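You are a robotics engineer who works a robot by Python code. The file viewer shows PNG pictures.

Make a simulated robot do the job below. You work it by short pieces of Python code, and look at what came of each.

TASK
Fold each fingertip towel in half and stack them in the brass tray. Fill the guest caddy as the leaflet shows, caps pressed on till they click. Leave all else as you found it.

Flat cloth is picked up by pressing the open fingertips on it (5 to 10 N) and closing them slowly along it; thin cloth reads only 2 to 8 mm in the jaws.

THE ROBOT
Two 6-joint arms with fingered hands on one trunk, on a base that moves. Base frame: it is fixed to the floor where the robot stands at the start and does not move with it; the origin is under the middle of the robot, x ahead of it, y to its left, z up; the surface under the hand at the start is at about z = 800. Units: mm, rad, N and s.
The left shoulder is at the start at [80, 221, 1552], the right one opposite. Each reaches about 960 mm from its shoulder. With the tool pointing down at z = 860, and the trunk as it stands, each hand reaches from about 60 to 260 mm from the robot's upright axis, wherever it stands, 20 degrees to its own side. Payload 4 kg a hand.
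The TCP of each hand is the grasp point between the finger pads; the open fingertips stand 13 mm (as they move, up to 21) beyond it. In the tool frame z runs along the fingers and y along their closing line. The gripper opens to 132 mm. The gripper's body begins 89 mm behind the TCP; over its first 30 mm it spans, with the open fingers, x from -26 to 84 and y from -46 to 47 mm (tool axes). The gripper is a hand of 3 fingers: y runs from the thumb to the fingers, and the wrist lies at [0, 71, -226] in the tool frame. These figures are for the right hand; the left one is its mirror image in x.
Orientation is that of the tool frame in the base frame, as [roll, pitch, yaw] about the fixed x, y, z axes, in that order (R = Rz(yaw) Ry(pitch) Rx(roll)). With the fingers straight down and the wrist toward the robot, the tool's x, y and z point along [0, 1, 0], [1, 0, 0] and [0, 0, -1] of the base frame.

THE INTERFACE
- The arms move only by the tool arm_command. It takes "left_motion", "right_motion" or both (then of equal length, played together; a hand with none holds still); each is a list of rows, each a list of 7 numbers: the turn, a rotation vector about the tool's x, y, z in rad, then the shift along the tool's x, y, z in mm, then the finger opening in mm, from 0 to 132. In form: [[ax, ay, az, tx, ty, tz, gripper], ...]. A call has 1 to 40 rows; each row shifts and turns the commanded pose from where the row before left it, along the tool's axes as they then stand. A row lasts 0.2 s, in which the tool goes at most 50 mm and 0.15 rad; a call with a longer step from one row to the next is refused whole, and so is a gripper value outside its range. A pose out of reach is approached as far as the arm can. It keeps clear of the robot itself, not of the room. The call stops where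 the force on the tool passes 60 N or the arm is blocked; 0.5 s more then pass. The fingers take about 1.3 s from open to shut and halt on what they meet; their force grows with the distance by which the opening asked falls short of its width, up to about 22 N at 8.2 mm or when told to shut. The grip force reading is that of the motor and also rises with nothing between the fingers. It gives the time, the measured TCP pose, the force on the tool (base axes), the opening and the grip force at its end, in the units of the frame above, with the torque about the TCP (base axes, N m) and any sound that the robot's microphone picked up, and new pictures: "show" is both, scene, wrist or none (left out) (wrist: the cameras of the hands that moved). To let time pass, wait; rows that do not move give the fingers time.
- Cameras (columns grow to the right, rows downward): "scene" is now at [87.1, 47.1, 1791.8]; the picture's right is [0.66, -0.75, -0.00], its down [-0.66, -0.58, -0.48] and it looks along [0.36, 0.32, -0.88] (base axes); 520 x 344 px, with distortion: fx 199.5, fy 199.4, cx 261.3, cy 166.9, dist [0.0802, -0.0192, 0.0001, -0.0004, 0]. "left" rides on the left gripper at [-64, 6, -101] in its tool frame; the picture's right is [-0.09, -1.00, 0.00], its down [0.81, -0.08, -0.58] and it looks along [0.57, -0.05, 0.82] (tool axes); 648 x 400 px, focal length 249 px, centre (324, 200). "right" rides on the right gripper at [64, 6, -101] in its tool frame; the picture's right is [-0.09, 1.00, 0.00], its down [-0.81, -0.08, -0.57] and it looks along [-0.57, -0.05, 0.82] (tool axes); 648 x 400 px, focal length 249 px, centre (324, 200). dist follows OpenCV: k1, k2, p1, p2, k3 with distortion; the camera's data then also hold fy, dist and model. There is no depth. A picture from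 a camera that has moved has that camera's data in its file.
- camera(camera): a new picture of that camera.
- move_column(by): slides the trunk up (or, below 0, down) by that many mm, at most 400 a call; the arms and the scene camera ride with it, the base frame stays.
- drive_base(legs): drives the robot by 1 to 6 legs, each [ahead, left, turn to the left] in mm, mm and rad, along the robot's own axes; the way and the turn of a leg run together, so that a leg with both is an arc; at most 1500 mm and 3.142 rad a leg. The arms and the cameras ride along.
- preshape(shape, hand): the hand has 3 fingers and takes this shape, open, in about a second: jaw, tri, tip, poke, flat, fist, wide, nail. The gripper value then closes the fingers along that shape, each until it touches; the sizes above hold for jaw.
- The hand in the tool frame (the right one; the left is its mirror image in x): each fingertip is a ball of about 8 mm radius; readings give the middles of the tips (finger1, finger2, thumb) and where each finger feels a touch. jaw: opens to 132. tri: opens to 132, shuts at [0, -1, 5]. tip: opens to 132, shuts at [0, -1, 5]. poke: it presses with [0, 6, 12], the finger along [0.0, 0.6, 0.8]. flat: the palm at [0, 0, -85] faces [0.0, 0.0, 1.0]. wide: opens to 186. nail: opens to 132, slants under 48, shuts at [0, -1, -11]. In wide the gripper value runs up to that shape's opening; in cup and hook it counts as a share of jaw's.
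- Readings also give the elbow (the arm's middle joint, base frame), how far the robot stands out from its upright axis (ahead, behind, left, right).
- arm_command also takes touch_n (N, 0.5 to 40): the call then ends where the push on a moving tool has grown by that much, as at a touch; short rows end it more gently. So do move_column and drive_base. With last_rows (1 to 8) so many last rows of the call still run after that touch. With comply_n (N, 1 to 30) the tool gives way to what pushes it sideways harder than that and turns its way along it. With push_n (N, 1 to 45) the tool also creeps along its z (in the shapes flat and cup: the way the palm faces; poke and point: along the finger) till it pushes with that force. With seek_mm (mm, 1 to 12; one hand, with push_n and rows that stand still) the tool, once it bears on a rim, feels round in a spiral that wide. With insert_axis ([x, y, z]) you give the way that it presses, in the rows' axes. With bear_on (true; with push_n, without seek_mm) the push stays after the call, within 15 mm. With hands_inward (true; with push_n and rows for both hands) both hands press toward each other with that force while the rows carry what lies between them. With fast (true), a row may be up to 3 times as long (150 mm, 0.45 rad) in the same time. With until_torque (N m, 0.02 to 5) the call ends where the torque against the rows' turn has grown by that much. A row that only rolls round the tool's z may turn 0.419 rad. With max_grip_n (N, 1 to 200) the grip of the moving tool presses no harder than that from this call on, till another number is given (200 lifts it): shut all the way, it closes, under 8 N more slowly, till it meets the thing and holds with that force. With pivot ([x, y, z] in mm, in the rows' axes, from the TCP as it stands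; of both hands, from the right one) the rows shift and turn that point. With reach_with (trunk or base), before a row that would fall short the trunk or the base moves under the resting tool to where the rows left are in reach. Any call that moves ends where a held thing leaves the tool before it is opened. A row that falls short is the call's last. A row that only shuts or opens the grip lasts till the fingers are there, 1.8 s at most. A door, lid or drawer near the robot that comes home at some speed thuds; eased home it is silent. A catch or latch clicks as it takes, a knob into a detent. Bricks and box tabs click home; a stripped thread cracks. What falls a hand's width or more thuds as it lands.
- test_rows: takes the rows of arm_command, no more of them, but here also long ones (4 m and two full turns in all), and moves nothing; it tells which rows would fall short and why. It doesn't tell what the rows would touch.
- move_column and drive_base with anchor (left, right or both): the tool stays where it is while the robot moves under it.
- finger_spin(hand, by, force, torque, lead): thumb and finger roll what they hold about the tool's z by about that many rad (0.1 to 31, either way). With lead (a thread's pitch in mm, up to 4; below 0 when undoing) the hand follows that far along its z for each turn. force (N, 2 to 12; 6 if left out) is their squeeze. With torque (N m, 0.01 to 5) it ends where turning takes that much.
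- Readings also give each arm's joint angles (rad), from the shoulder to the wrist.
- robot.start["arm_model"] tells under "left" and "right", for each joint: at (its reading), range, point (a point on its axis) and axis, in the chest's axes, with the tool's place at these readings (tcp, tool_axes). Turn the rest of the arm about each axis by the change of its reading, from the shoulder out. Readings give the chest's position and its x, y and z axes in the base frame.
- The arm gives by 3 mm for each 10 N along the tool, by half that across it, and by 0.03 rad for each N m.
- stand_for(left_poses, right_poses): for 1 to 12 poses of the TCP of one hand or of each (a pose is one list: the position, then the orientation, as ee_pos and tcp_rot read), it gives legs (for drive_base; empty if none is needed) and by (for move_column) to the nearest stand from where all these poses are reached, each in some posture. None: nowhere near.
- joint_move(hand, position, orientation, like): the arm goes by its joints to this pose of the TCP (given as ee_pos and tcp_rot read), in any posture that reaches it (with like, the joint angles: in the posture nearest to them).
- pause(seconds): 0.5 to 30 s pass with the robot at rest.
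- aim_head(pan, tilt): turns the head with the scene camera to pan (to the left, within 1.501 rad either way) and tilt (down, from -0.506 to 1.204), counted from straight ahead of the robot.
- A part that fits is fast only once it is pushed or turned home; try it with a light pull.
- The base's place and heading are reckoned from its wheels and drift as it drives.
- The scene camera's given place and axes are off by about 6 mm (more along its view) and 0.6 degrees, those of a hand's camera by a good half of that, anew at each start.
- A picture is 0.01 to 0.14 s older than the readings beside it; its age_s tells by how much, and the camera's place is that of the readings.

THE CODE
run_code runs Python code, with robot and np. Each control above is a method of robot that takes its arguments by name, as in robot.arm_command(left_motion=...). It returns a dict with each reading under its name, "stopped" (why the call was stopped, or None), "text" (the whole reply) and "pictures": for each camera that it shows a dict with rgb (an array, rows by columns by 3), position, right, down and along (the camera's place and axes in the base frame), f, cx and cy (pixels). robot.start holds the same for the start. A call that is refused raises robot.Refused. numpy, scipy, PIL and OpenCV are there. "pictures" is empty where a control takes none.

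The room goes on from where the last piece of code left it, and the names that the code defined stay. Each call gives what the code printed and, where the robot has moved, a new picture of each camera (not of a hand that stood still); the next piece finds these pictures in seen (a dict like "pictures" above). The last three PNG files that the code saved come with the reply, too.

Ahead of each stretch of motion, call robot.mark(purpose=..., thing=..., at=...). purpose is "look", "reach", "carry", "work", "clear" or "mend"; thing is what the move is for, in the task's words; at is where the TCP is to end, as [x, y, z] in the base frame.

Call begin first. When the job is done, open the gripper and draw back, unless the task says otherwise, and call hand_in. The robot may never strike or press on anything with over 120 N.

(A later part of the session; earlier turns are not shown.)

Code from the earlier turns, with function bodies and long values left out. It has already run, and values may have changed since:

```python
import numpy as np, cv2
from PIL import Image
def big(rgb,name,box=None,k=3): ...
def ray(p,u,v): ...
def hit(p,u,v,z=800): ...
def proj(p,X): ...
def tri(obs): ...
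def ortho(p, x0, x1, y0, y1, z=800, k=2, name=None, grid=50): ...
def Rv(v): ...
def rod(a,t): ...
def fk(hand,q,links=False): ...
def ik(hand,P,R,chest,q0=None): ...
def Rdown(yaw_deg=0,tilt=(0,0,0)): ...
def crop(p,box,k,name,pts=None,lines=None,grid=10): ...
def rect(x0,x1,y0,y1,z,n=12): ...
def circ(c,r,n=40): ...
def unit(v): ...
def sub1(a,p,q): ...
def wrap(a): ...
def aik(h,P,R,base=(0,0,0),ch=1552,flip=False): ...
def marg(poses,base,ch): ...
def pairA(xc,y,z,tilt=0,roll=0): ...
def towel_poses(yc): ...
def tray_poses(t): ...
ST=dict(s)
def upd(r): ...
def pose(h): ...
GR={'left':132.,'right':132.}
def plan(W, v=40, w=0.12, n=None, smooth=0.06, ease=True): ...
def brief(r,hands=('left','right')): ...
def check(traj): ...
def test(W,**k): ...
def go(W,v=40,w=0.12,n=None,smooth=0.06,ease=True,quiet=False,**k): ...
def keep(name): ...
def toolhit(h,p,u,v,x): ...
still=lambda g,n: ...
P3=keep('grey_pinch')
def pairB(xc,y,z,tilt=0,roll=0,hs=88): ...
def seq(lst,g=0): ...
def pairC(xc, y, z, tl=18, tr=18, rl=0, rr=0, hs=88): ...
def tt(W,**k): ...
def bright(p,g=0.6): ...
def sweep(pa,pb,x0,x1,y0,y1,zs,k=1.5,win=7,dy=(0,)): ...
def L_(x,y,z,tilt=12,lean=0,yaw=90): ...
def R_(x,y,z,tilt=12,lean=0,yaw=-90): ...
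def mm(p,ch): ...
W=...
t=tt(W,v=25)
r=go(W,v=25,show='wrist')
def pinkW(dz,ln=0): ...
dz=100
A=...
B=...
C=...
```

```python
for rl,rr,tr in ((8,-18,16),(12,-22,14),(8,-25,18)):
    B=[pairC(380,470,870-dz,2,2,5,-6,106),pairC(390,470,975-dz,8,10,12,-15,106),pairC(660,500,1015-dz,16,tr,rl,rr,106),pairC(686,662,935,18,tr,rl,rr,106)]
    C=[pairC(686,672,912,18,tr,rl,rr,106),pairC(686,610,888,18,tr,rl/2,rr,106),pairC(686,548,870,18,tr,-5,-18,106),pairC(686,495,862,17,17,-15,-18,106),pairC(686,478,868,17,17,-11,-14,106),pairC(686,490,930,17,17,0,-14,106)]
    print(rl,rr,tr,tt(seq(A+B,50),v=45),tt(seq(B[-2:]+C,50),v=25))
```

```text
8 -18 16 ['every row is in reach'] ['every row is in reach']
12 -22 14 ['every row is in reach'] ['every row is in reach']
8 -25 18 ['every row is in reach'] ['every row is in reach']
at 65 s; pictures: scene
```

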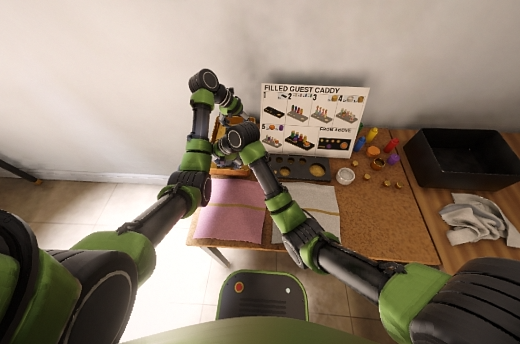

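```python
GR.update(left=51,right=41)
def safe(W,**k):
    kk={a:k[a] for a in ('v','w','n','smooth','ease') if a in k}
    t=tt(W,**kk)
    if t!=['every row is in reach']: print('NOT MOVED',t); raise SystemExit
    return go(W,**k)
r=upd(robot.move_column(by=100))
W=seq([pairC(500,476,940,5,6,4,-8,104),pairC(383,474,875,0,0,2,-3,106)],50)
r=safe(W,v=32,show='wrist')
a=ortho(bright(r['pictures']['left'],0.9),230,560,320,640,k=2.2,z=804);b_=ortho(bright(r['pictures']['right'],0.9),230,560,320,640,k=2.2,z=804)
Image.fromarray(np.hstack([a,b_])).save('a.png')
```

```text
t 70.4 stopped: None
  left [487.4 476.4 875.8] [-3.113, -0.002, 3.141] F [-0.9, -0.5, 0.2] w 50.7 gf 0.1 tips [[-11.2, 33.2, 4.8], [12.9, 34.2, 5.0], [0.0, -34.5, 4.3]]
  right [275.8 474.7 874.7] [-3.092, -0.006, -0.004] F [-0.3, 0.8, -0.1] w 49.8 gf 0.1 tips [[11.9, 33.2, 5.0], [-12.4, 33.7, 4.7], [0.2, -33.9, 3.6]]
   left joints allow a turn about the tool's z of: [0.349, -1.222] | right joints allow a turn about the tool's z of: [0.349, -1.047] | robot x, y, heading: [-13.9, 329.1, 0.006] | chest position: [-9.1, 331.0, 1411.7]
at 70 s; pictures: scene, right, left, a.png
```

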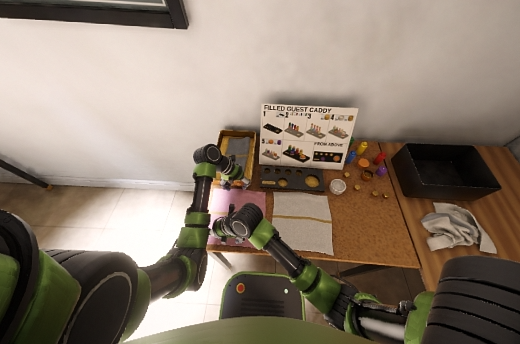

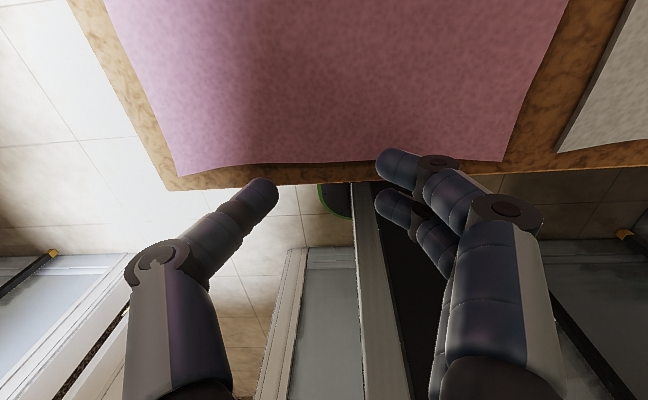

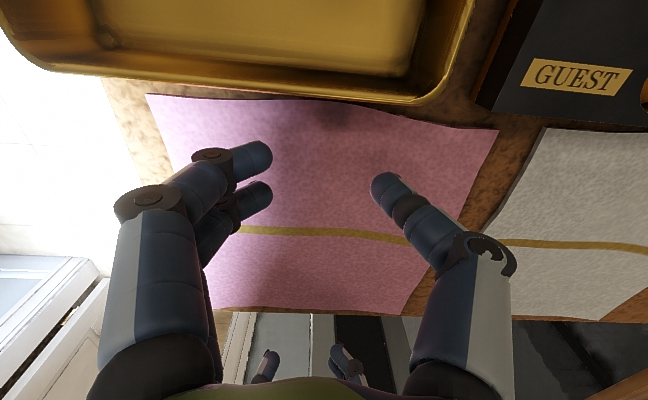

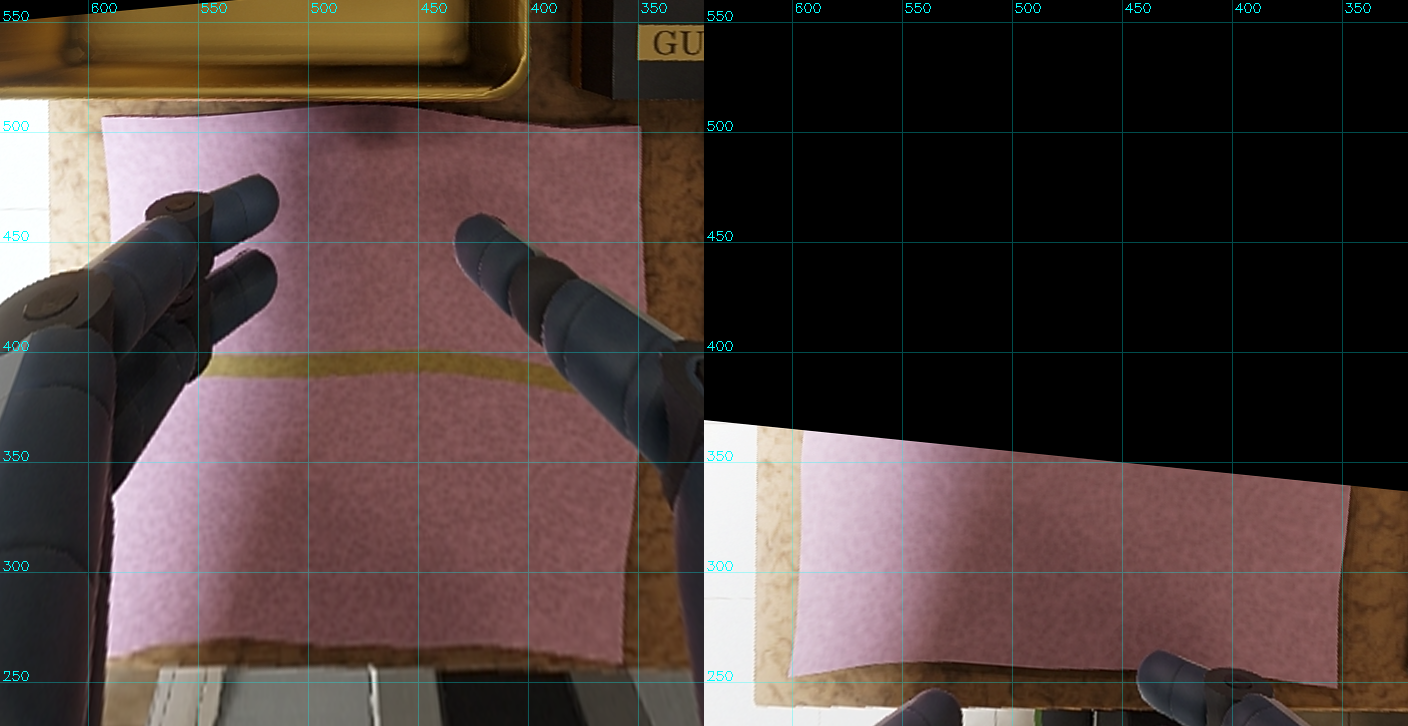

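```python
def pinch(lp,rp,g0=36,thing=''):
    safe({'left':[(*L_(*lp,824,0,0),g0)],'right':[(*R_(*rp,824,0,0),g0)]},v=18,quiet=True)
    r=upd(robot.arm_command(left_motion=still(g0,7),right_motion=still(g0,7),push_n=7)); brief(r)
    robot.mark(purpose="work",thing=thing,at=[(lp[0]+rp[0])/2,(lp[1]+rp[1])/2,815])
    rows=[[0,0,0,0,0,0,float(g)] for g in list(np.linspace(g0-4,0,9))+[0]]
    r=upd(robot.arm_command(left_motion=rows,right_motion=rows,push_n=7,max_grip_n=15,show='wrist')); GR.update(left=0,right=0); brief(r)
    return r
r=pinch((489,473),(279,478),36,'pink fingertip towel')
a=crop(bright(r['pictures']['left'],0.7),(200,80,460,380),3,None,grid=20);b_=crop(bright(r['pictures']['right'],0.7),(200,0,460,300),3,None,grid=20)
Image.fromarray(np.hstack([a,b_])).save('a.png')
```

```text
t 73.6 stopped: None
  left [489.7 473.  816.6] [3.141, 0.004, 3.141] F [-1.4, 1.3, 8.7] w 35.9 gf 0.1 tips [[-12.1, 25.5, 4.4], [12.0, 26.4, 4.2], [0.0, -26.4, 4.4]]
  right [279.4 479.5 816.9] [3.141, 0.004, 0.002] F [-1.3, -1.7, 6.5] w 36.4 gf 0.0 tips [[12.1, 26.7, 4.9], [-12.7, 26.3, 4.7], [0.5, -27.3, 4.2]]
   left_mean force: [0.1, 0.56, 3.47] | right_mean force: [-0.93, -0.72, 3.55] | left joints allow a turn about the tool's z of: [0.524, -1.222] | right joints allow a turn about the tool's z of: [0.349, -1.222] | robot x, y, heading: [-14.0, 329.1, 0.006] | chest position: [-10.0, 330.5, 1412.0]
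t 78.2 stopped: None
  left [488.8 471.9 815.3] [3.141, 0.006, 3.14] F [-1.4, 1.7, 7.9] w 5.5 gf 14.8 tips [[-12.3, 9.6, 4.0], [12.1, 3.0, 2.1], [-0.5, -5.8, 1.1]]
  right [280.3 477.9 815. ] [3.141, 0.001, 0.0] F [0.4, -3.8, 9.0] w 12.3 gf 15.1 tips [[11.6, 11.8, 3.8], [-12.4, 9.1, 2.6], [-0.2, -7.1, 0.1]]
   left_mean force: [-0.69, 1.13, 6.67] | right_mean force: [0.39, -2.11, 6.6] | left joints allow a turn about the tool's z of: [0.698, -1.222] | right joints allow a turn about the tool's z of: [0.349, -1.222] | robot x, y, heading: [-13.9, 329.1, 0.006] | chest position: [-9.9, 330.2, 1412.0]
at 78 s; pictures: scene, right, left, a.png
```

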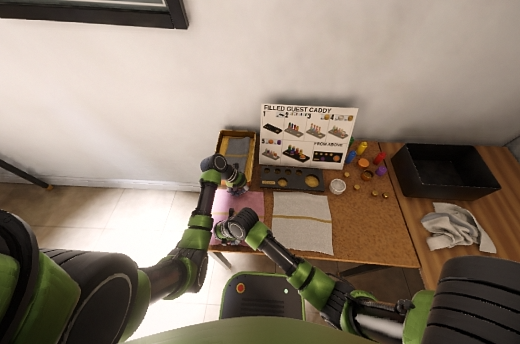

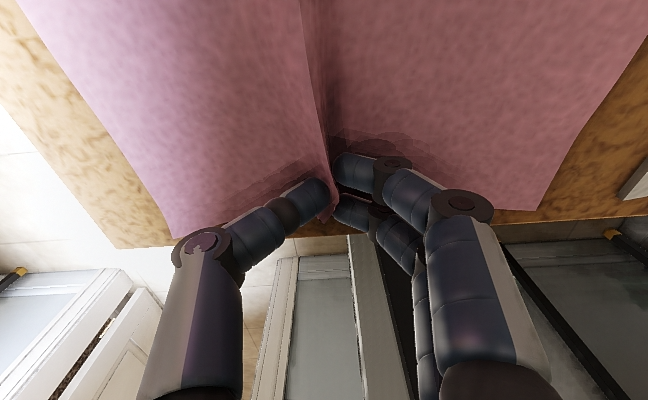

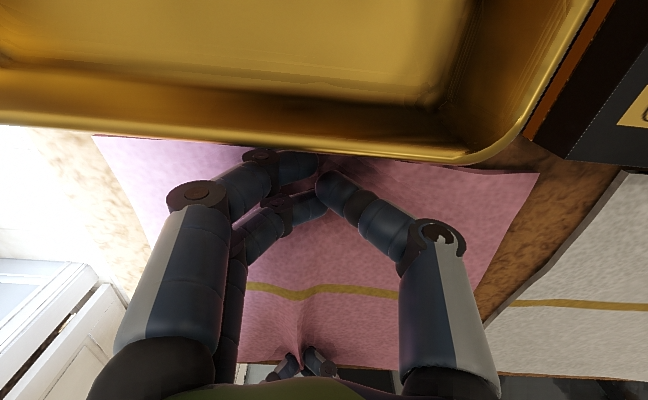

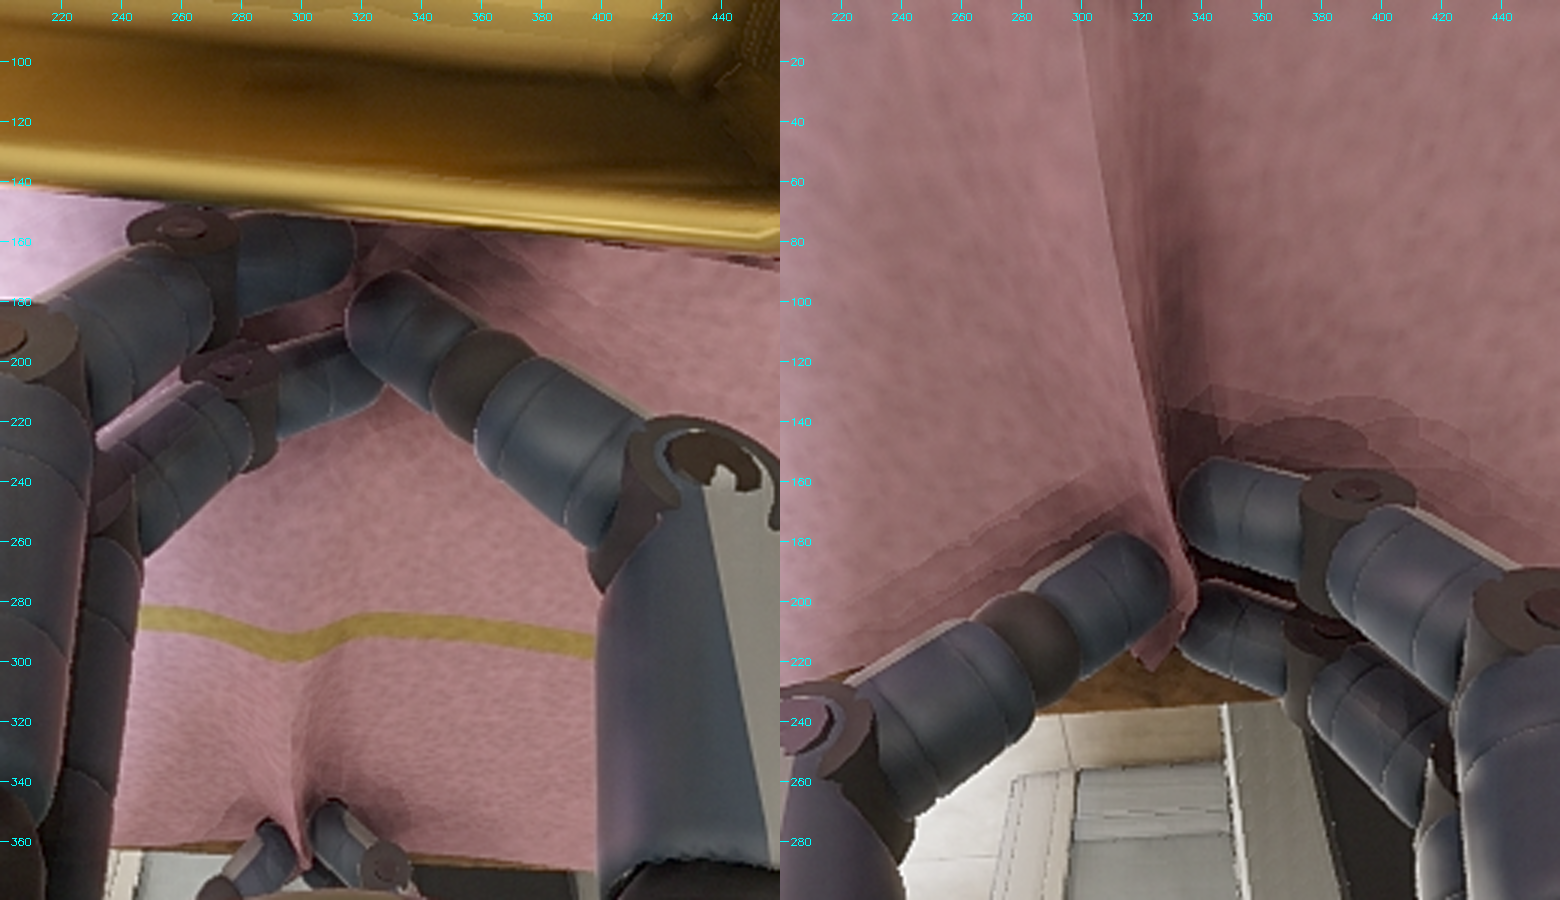

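```python
P15=keep('pink_pinch')
crop(bright(P15['left'],0.55),(230,130,420,240),8,'a.png',grid=20)
ortho(bright(P15['left'],0.9),330,560,320,640,k=3.5,z=804,name='b.png')
print(r['text'])
```

```text
t: 78.2
left_ee_pos: [488.8, 471.9, 815.3]
left_tcp_rot: [3.141, 0.006, 3.14]
left_wrist_force: [-1.4, 1.7, 7.9]
left_mean force: [-0.69, 1.13, 6.67]
left_ft_torque: [0.05, -0.08, 0.04]
left_width: 5.5
left_grip_force: 14.8
left_shape: jaw
left_fingertips: [[-12.3, 9.6, 4.0], [12.1, 3.0, 2.1], [-0.5, -5.8, 1.1]]
left_joint angles: [-0.028, 0.106, 0.0, 1.573, 0.7, -1.635, 1.651]
left_elbow: [145.7, 549.9, 1041.1]
right_ee_pos: [280.3, 477.9, 815.0]
right_tcp_rot: [3.141, 0.001, 0.0]
right_wrist_force: [0.4, -3.8, 9.0]
right_mean force: [0.39, -2.11, 6.6]
right_ft_torque: [-0.16, -0.05, -0.07]
right_width: 12.3
right_grip_force: 15.1
right_shape: jaw
right_fingertips: [[11.6, 11.8, 3.8], [-12.4, 9.1, 2.6], [-0.2, -7.1, 0.1]]
right_joint angles: [-0.949, -0.047, 0.0, 1.745, 0.421, -1.133, 2.461]
right_elbow: [82.0, 129.0, 1032.9]
left joints allow a turn about the tool's z of: [0.698, -1.222]
right joints allow a turn about the tool's z of: [0.349, -1.222]
trunk travel left (down, up): [-664.0, 176.0]
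robot x, y, heading: [-13.9, 329.1, 0.006]
stands out: [591.0, 290.0, 294.0, 321.0]
chest position: [-9.9, 330.2, 1412.0]
chest axes: [[1.0, 0.0079, -0.0005], [-0.0079, 1.0, 0.0002], [0.0005, -0.0002, 1.0]]
head pan, tilt: [0.051, 1.0]
at 78 s; pictures: a.png, b.png
```

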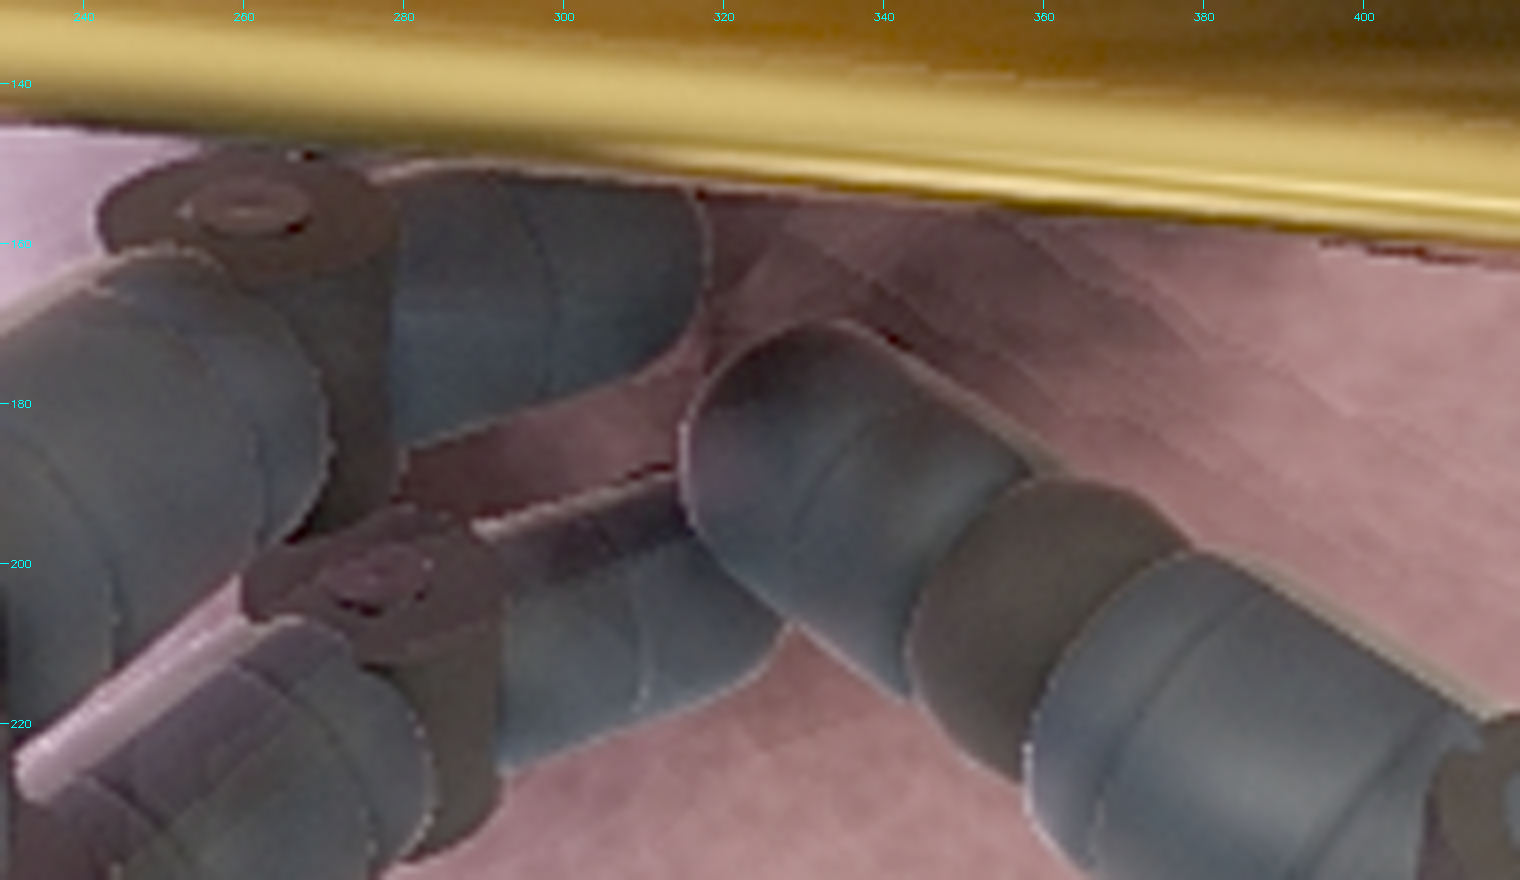

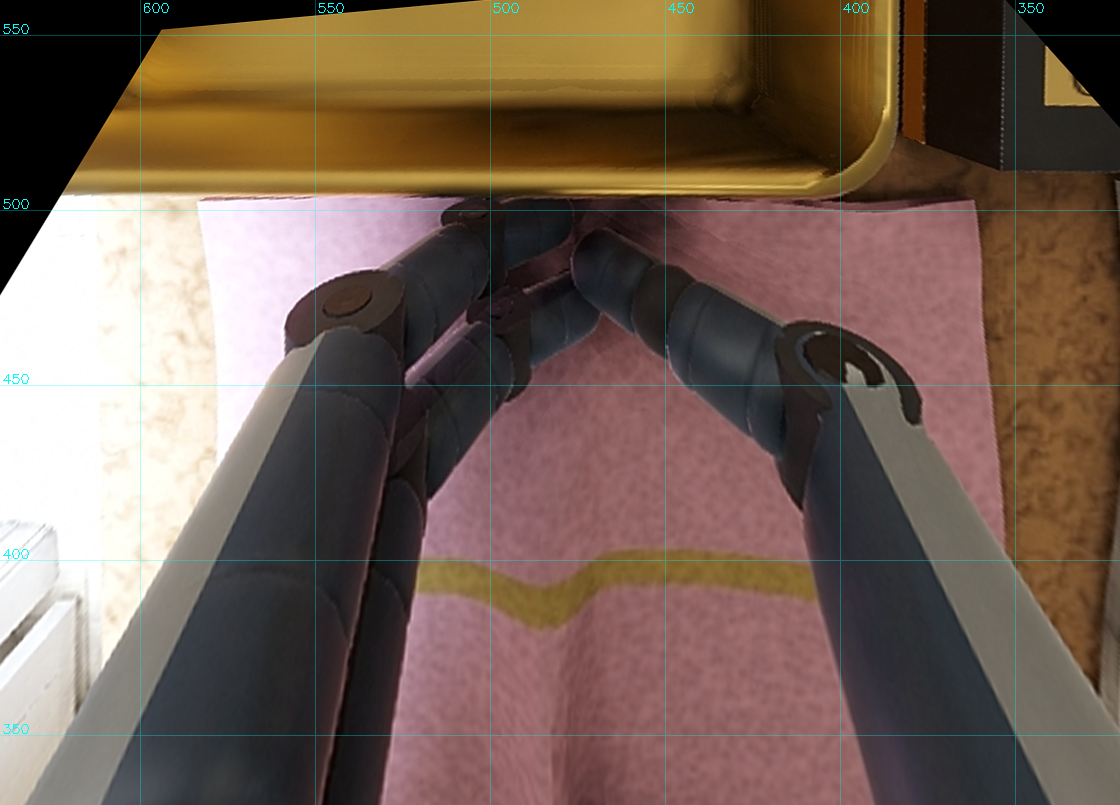

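```python
robot.mark(purpose="mend",thing="left grip on the pink fingertip towel",at=[486,473,815])
r=go({'left':[(*L_(488,472,820,0,0),14),(*L_(486,473,826,0,0),50)]},n=5,ease=False,quiet=True)
r=upd(robot.arm_command(left_motion=still(50,8),push_n=8,show='wrist')); brief(r,['left'])
ortho(bright(r['pictures']['left'],0.9),330,560,320,640,k=3.5,z=804,name='a.png');
```

```text
t 82.1 stopped: None
  left [487.6 473.4 816. ] [3.138, 0.005, 3.14] F [-1.0, 0.6, 8.6] w 51.1 gf 0.1 tips [[-12.4, 32.7, 5.4], [12.3, 33.5, 5.6], [0.1, -33.9, 4.5]]
   left_mean force: [-0.41, 0.39, 5.7] | right_mean force: [0.43, -4.67, 9.01] | left joints allow a turn about the tool's z of: [0.524, -1.222] | robot x, y, heading: [-13.9, 329.1, 0.006] | chest position: [-10.9, 328.9, 1410.3]
at 82 s; pictures: scene, left, a.png
```

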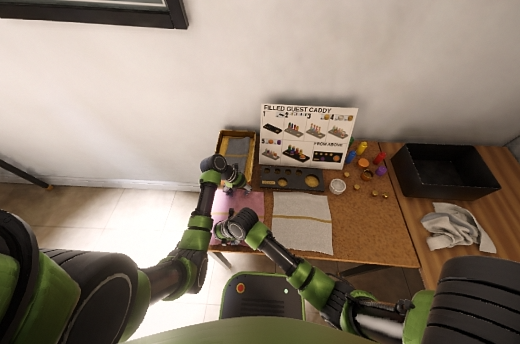

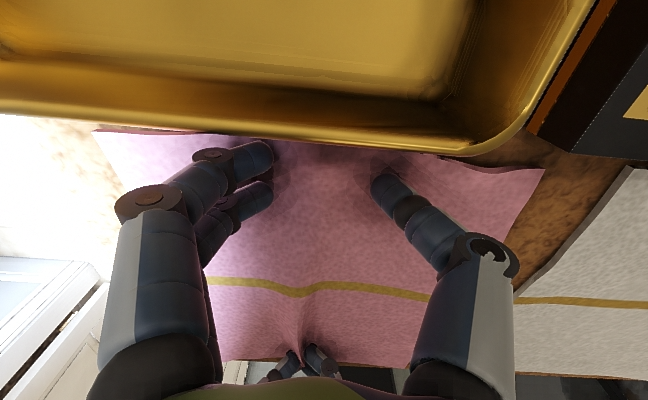

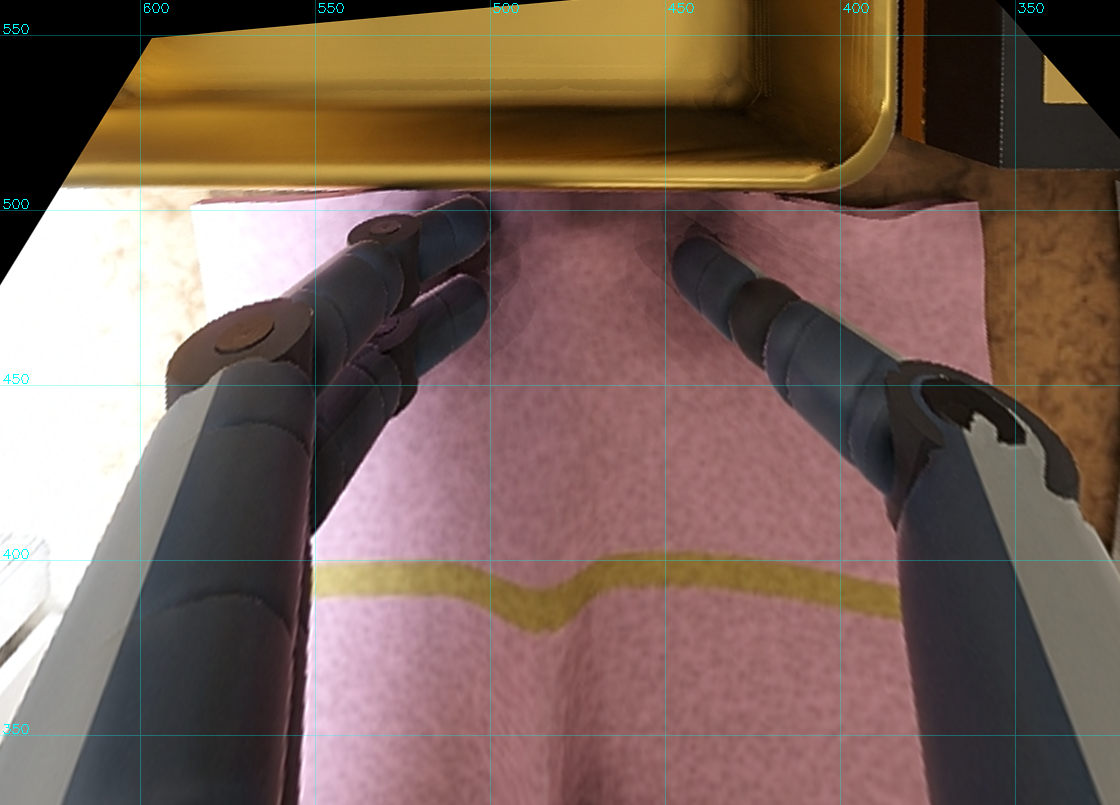

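```python
rows=[[0,0,0,0,0,0,float(g)] for g in list(np.linspace(45,0,10))+[0]]
r=upd(robot.arm_command(left_motion=rows,push_n=8,max_grip_n=22,show='wrist')); GR.update(left=0); brief(r)
crop(bright(r['pictures']['left'],0.6),(200,110,460,380),4,'a.png',grid=20)
ortho(bright(r['pictures']['left'],0.9),330,560,320,640,k=3.5,z=804,name='b.png');
```

```text
t 86.4 stopped: None
  left [487.1 475.1 815. ] [3.138, 0.005, -3.141] F [-0.9, 5.5, 9.4] w 13.6 gf 21.9 tips [[-12.7, 12.3, 3.7], [11.8, 12.9, 4.1], [-0.5, -7.3, 0.3]]
  right [280.2 478.1 815.2] [3.139, -0.001, -0.002] F [0.3, -5.4, 9.0] w 11.7 gf 14.8 tips [[11.6, 11.8, 3.8], [-12.4, 9.1, 2.6], [-0.2, -7.1, 0.1]]
   left_mean force: [-0.88, 3.31, 7.58] | right_mean force: [0.22, -5.07, 9.43] | left joints allow a turn about the tool's z of: [0.524, -1.222] | robot x, y, heading: [-13.9, 329.1, 0.006] | chest position: [-10.6, 329.2, 1411.2]
at 86 s; pictures: scene, left, a.png, b.png
```

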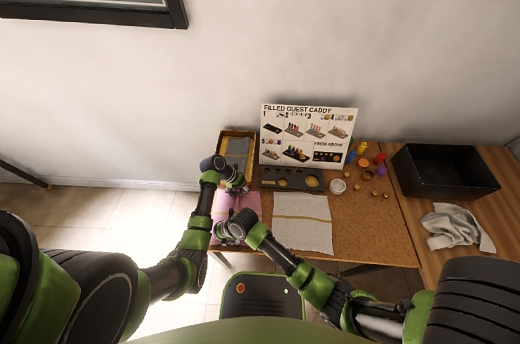

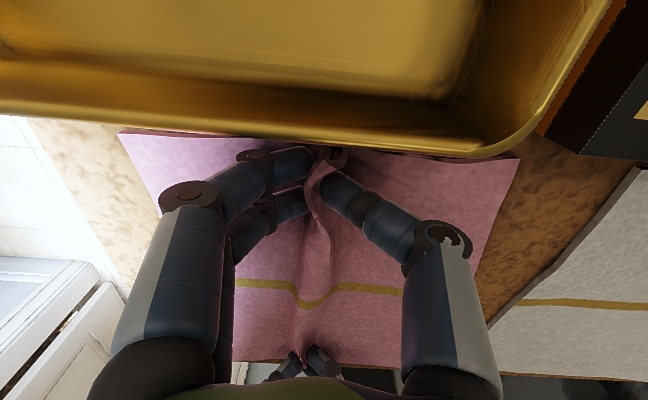

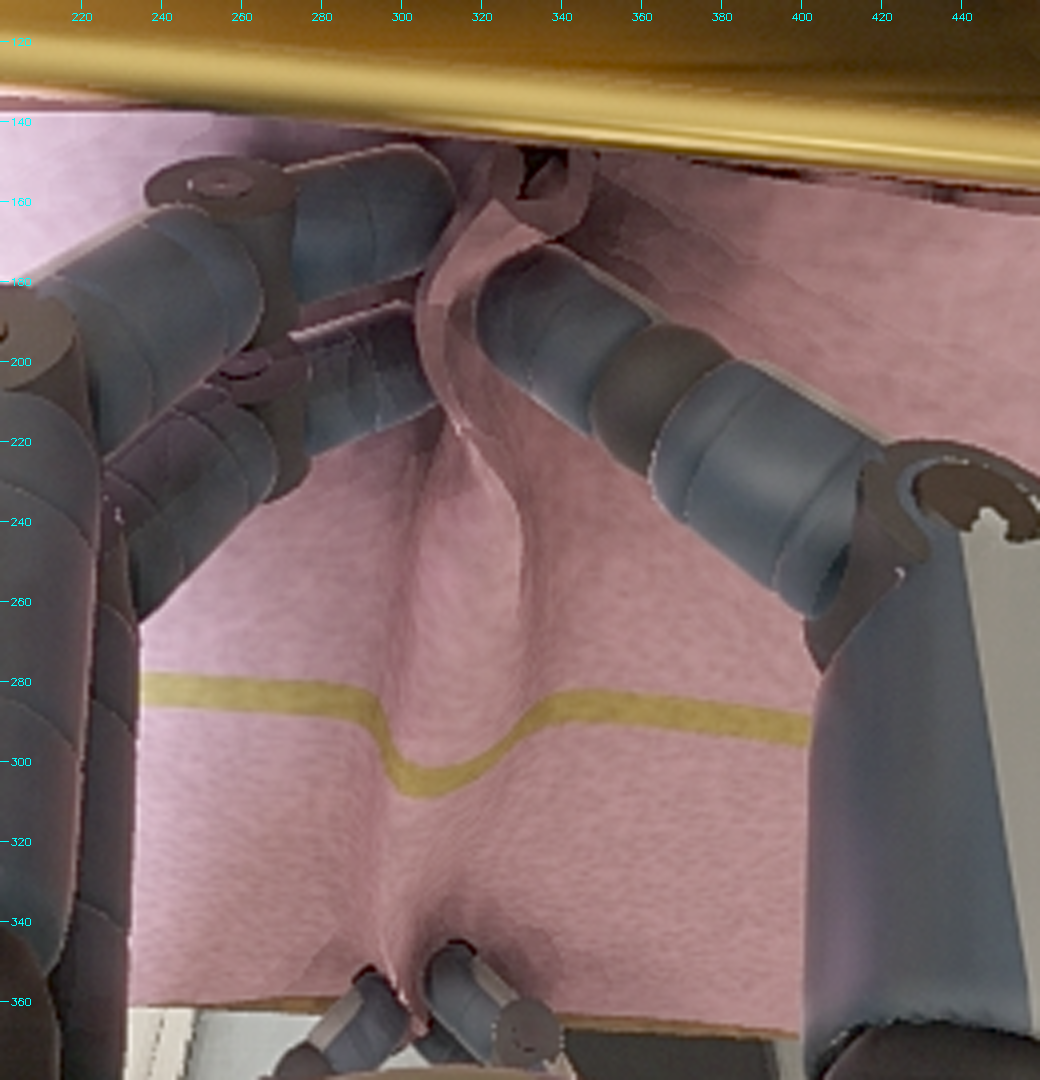

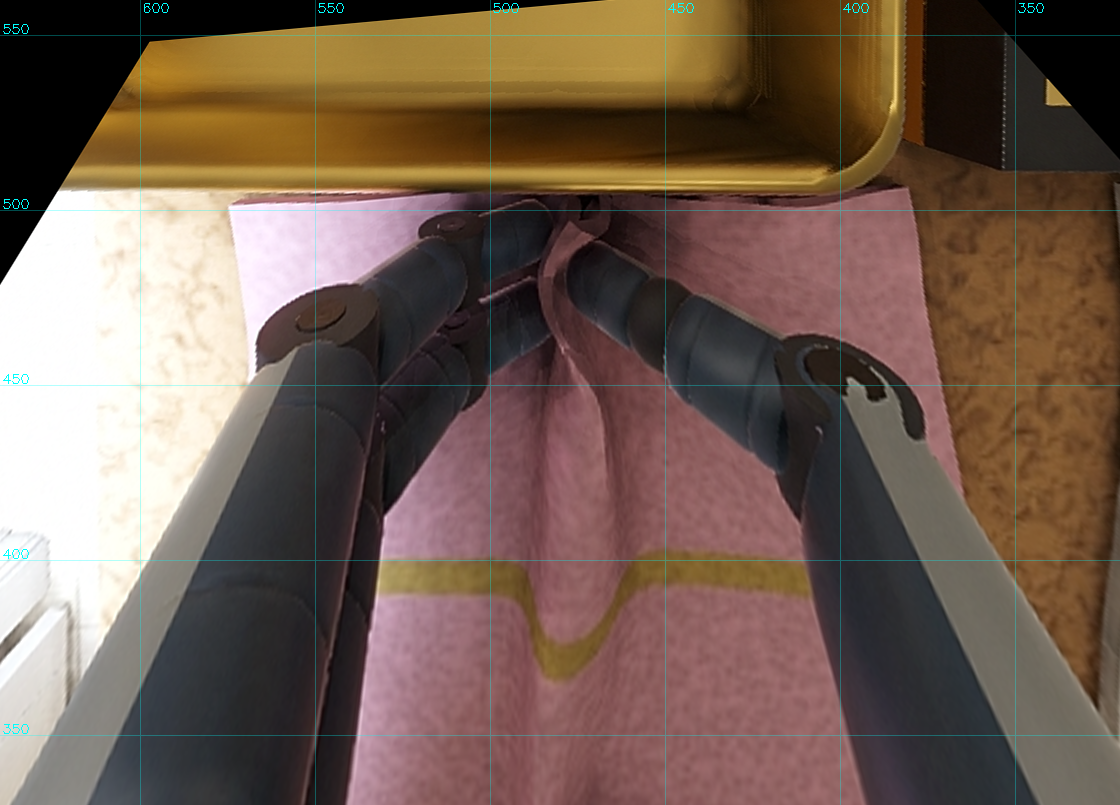

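```python
hs=103.5
robot.mark(purpose="work",thing="pink fingertip towel",at=[395,472,975])
r=safe(seq([pairC(380,476,870,2,2,5,-6,hs),pairC(392,472,975,8,10,12,-15,hs)]),v=18,show='wrist')
a=crop(bright(r['pictures']['left'],0.7),(200,80,460,380),3,None,grid=20);b_=crop(bright(r['pictures']['right'],0.7),(200,0,460,300),3,None,grid=20)
Image.fromarray(np.hstack([a,b_])).save('a.png')
```

```text
t 89.1 stopped: None
  left [494.8 470.9 970.8] [-2.922, 0.13, -3.13] F [-0.5, -0.5, 0.4] w 11.5 gf 21.6 tips [[-12.1, 10.9, 3.2], [12.3, 10.1, 3.9], [-0.2, -8.6, 1.2]]
  right [288.9 473.3 971.7] [-2.881, -0.171, -0.024] F [0.4, 0.3, -0.3] w 8.9 gf 14.9 tips [[11.9, 8.7, 4.7], [-12.1, 8.3, 2.8], [0.3, -6.9, 0.7]]
   left joints allow a turn about the tool's z of: [0.175, -1.222] | right joints allow a turn about the tool's z of: [0.349, -1.222] | robot x, y, heading: [-13.9, 329.1, 0.006] | chest position: [-9.8, 330.6, 1410.6]
at 89 s; pictures: scene, right, left, a.png
```

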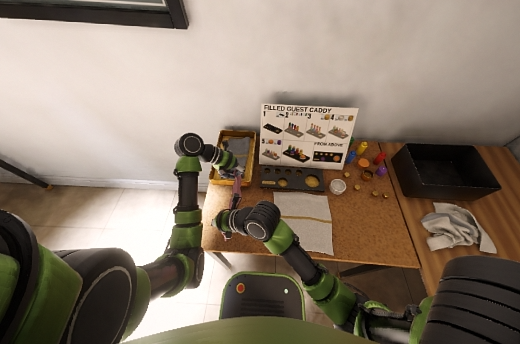

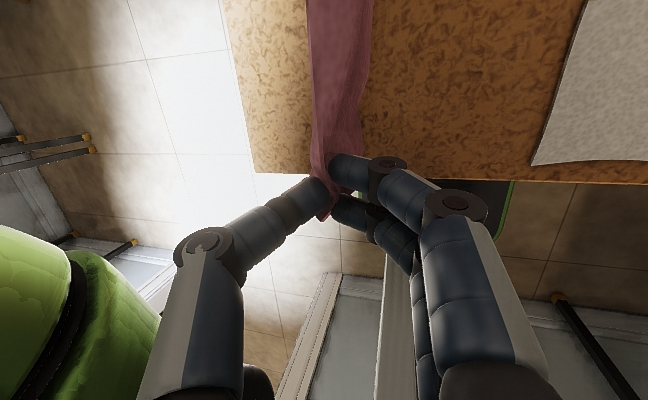

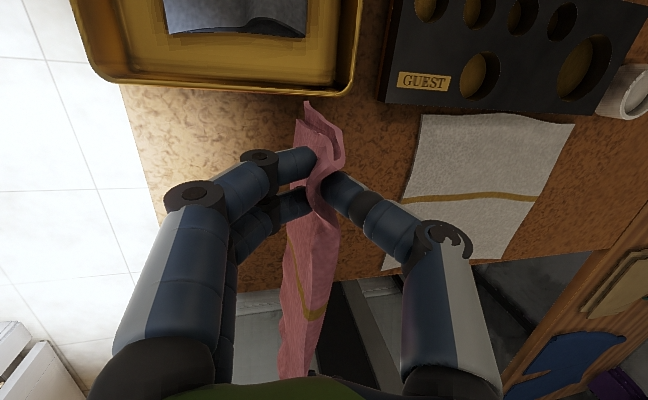

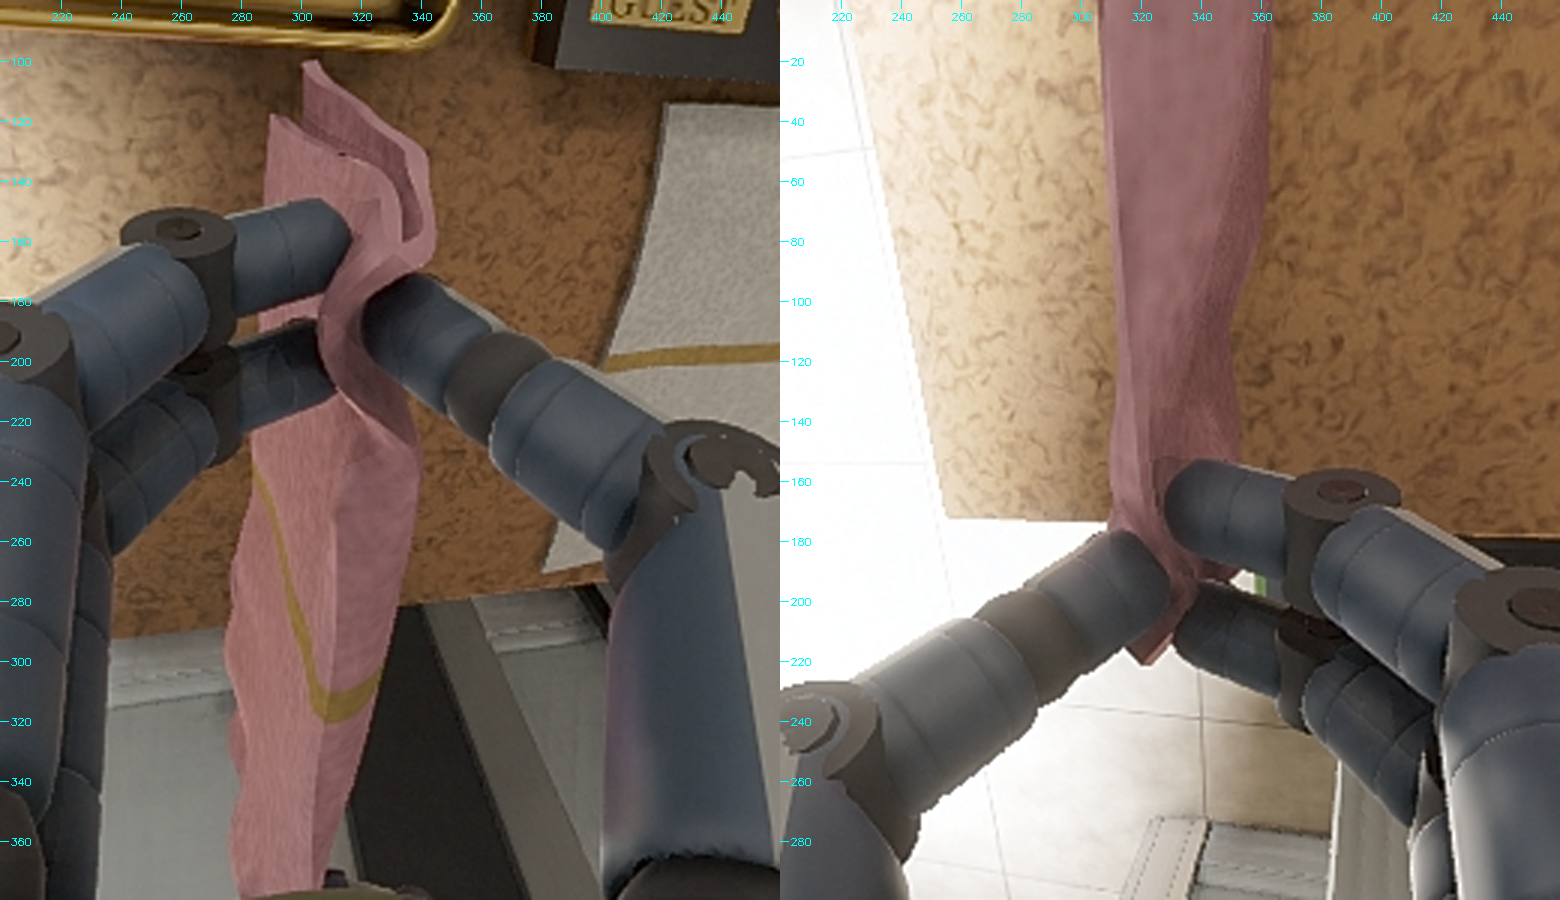

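```python
def carry_lay(dz,hs,thing,zs=0,dyl=0,dyr=0,first=None):
    robot.mark(purpose="carry",thing=thing+" to the brass tray",at=[687,490,860+zs])
    pts=(first or [])+[pairC(660,500,915+dz,16,16,8,-18,hs),pairC(687,662,925+dz,18,16,8,-18,hs)]
    safe(seq(pts),v=30,quiet=True)
    r=upd(robot.move_column(by=-dz)); brief(r)
def lay(hs,thing,zs=0,dyl=0,dyr=0,y=490):
    robot.mark(purpose="work",thing=thing+", laid folded on the stack",at=[687,y,860+zs])
    C=[pairC(687,655,908,18,16,8,-18,hs),pairC(687,605,888,18,16,3,-18,hs),pairC(687,548,872+zs/2,18,16,-5,-18,hs),pairC(687,y,860+zs,17,16,-15,-18,hs)]
    for h,d in (('left',dyl),('right',dyr)):
        P,R=C[-1][h]; C[-1][h]=(np.array(P)+[0,d,0],R)
    r=safe(seq(C),v=12,show='wrist')
    a=ortho(bright(r['pictures']['left'],0.7),520,860,400,630,k=2.6,z=815+zs);b_=ortho(bright(r['pictures']['right'],0.7),520,860,400,630,k=2.6,z=815+zs)
    Image.fromarray(np.hstack([a,b_])).save('a.png')
    return r
carry_lay(100,hs,'pink fingertip towel')
r=lay(hs,'pink fingertip towel',0,3,-4)
```

```text
t 95.9 stopped: None
  left [790.4 661.6 929. ] [-3.001, 0.315, -3.112] F [-0.3, 0.6, 0.6] w 11.4 gf 22.1 tips [[-12.1, 10.9, 3.2], [12.3, 10.1, 3.9], [-0.2, -8.6, 1.2]]
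  right [582.6 661.8 927. ] [-2.815, -0.27, -0.038] F [0.8, 0.0, 0.3] w 8.7 gf 15.3 tips [[11.9, 8.7, 4.7], [-12.1, 8.3, 2.8], [0.3, -6.9, 0.7]]
   robot x, y, heading: [-13.9, 329.1, 0.006] | chest position: [-7.6, 332.3, 1311.1]
t 100.9 stopped: None
  left [788.  493.  859.6] [2.877, 0.29, 3.096] F [-1.0, 0.1, -1.4] w 11.4 gf 21.5 tips [[-12.1, 10.9, 3.2], [12.3, 10.1, 3.9], [-0.5, -6.3, -0.6]]
  right [584.3 485.9 858. ] [-2.815, -0.276, -0.045] F [0.1, 0.1, 0.0] w 8.7 gf 15.2 tips [[11.9, 8.7, 4.7], [-12.1, 8.3, 2.8], [0.3, -6.9, 0.7]]
   left joints allow a turn about the tool's z of: [0.524, -1.047] | right joints allow a turn about the tool's z of: [0.873, -1.571] | robot x, y, heading: [-13.9, 329.1, 0.006] | chest position: [-6.5, 330.3, 1311.5]
at 101 s; pictures: scene, right, left, a.png
```

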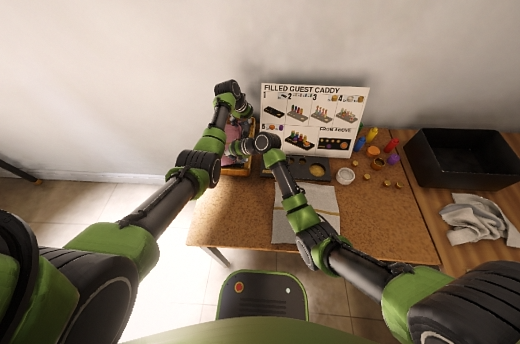

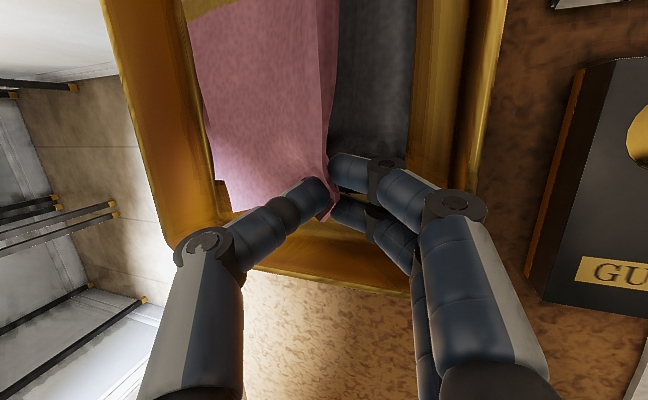

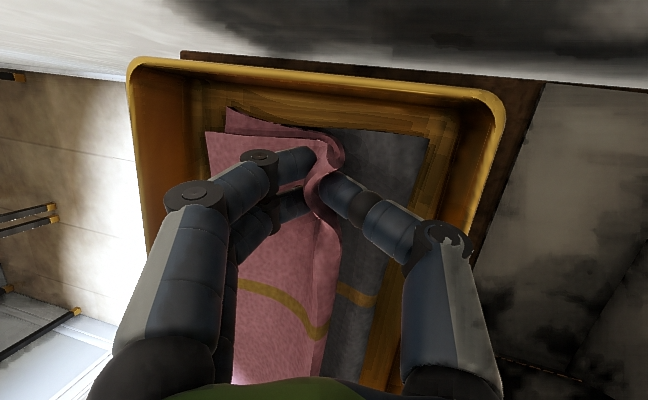

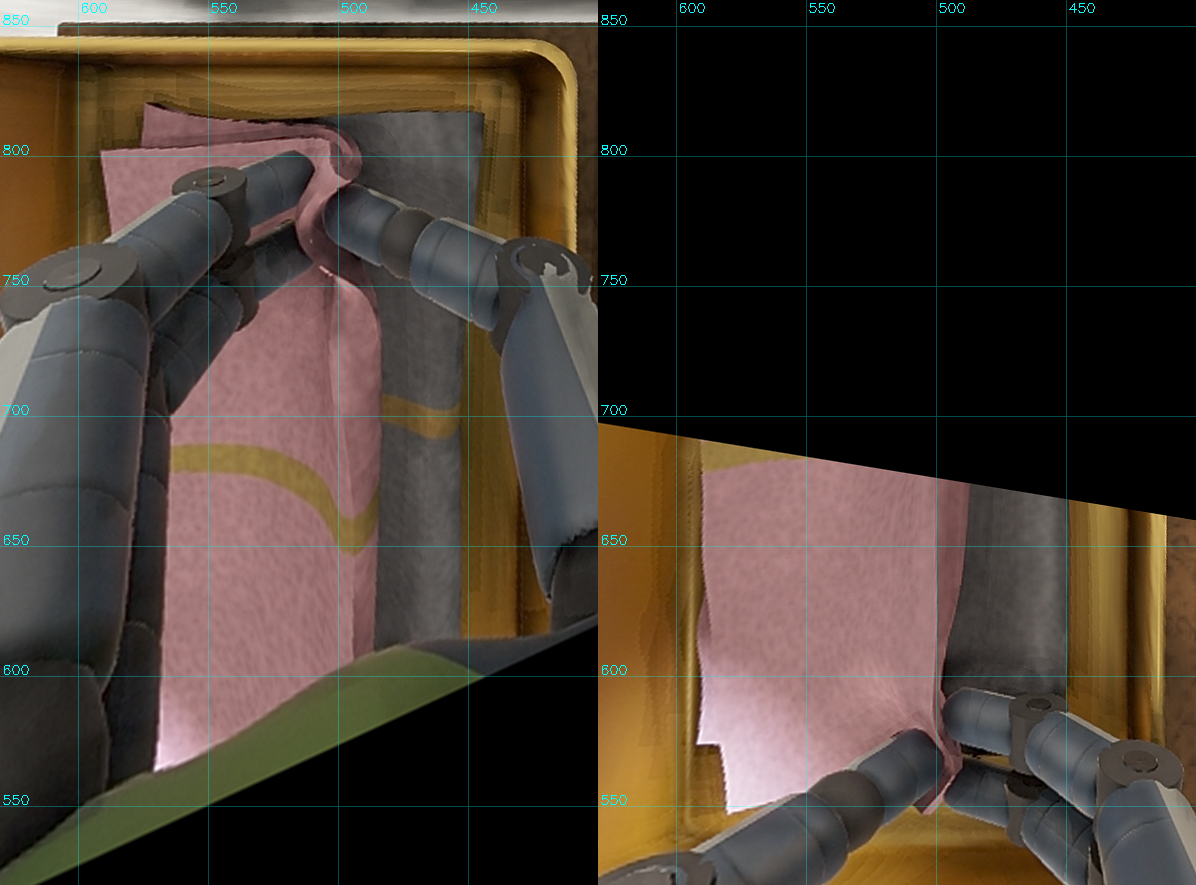

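```python
P16=keep('pink_laid')
a=ortho(bright(P15['right'],0.8),230,380,340,620,k=3,z=804);b_=ortho(bright(P3['right'],0.6),230,380,-240,40,k=3,z=804)
Image.fromarray(np.vstack([a,b_])).save('a.png')
crop(bright(P16['left'],0.7),(190,90,400,270),5,'b.png',grid=20)
crop(bright(P16['right'],0.7),(170,60,400,260),5,'c.png',grid=20)
```

```text
at 101 s; pictures: a.png, b.png, c.png
```

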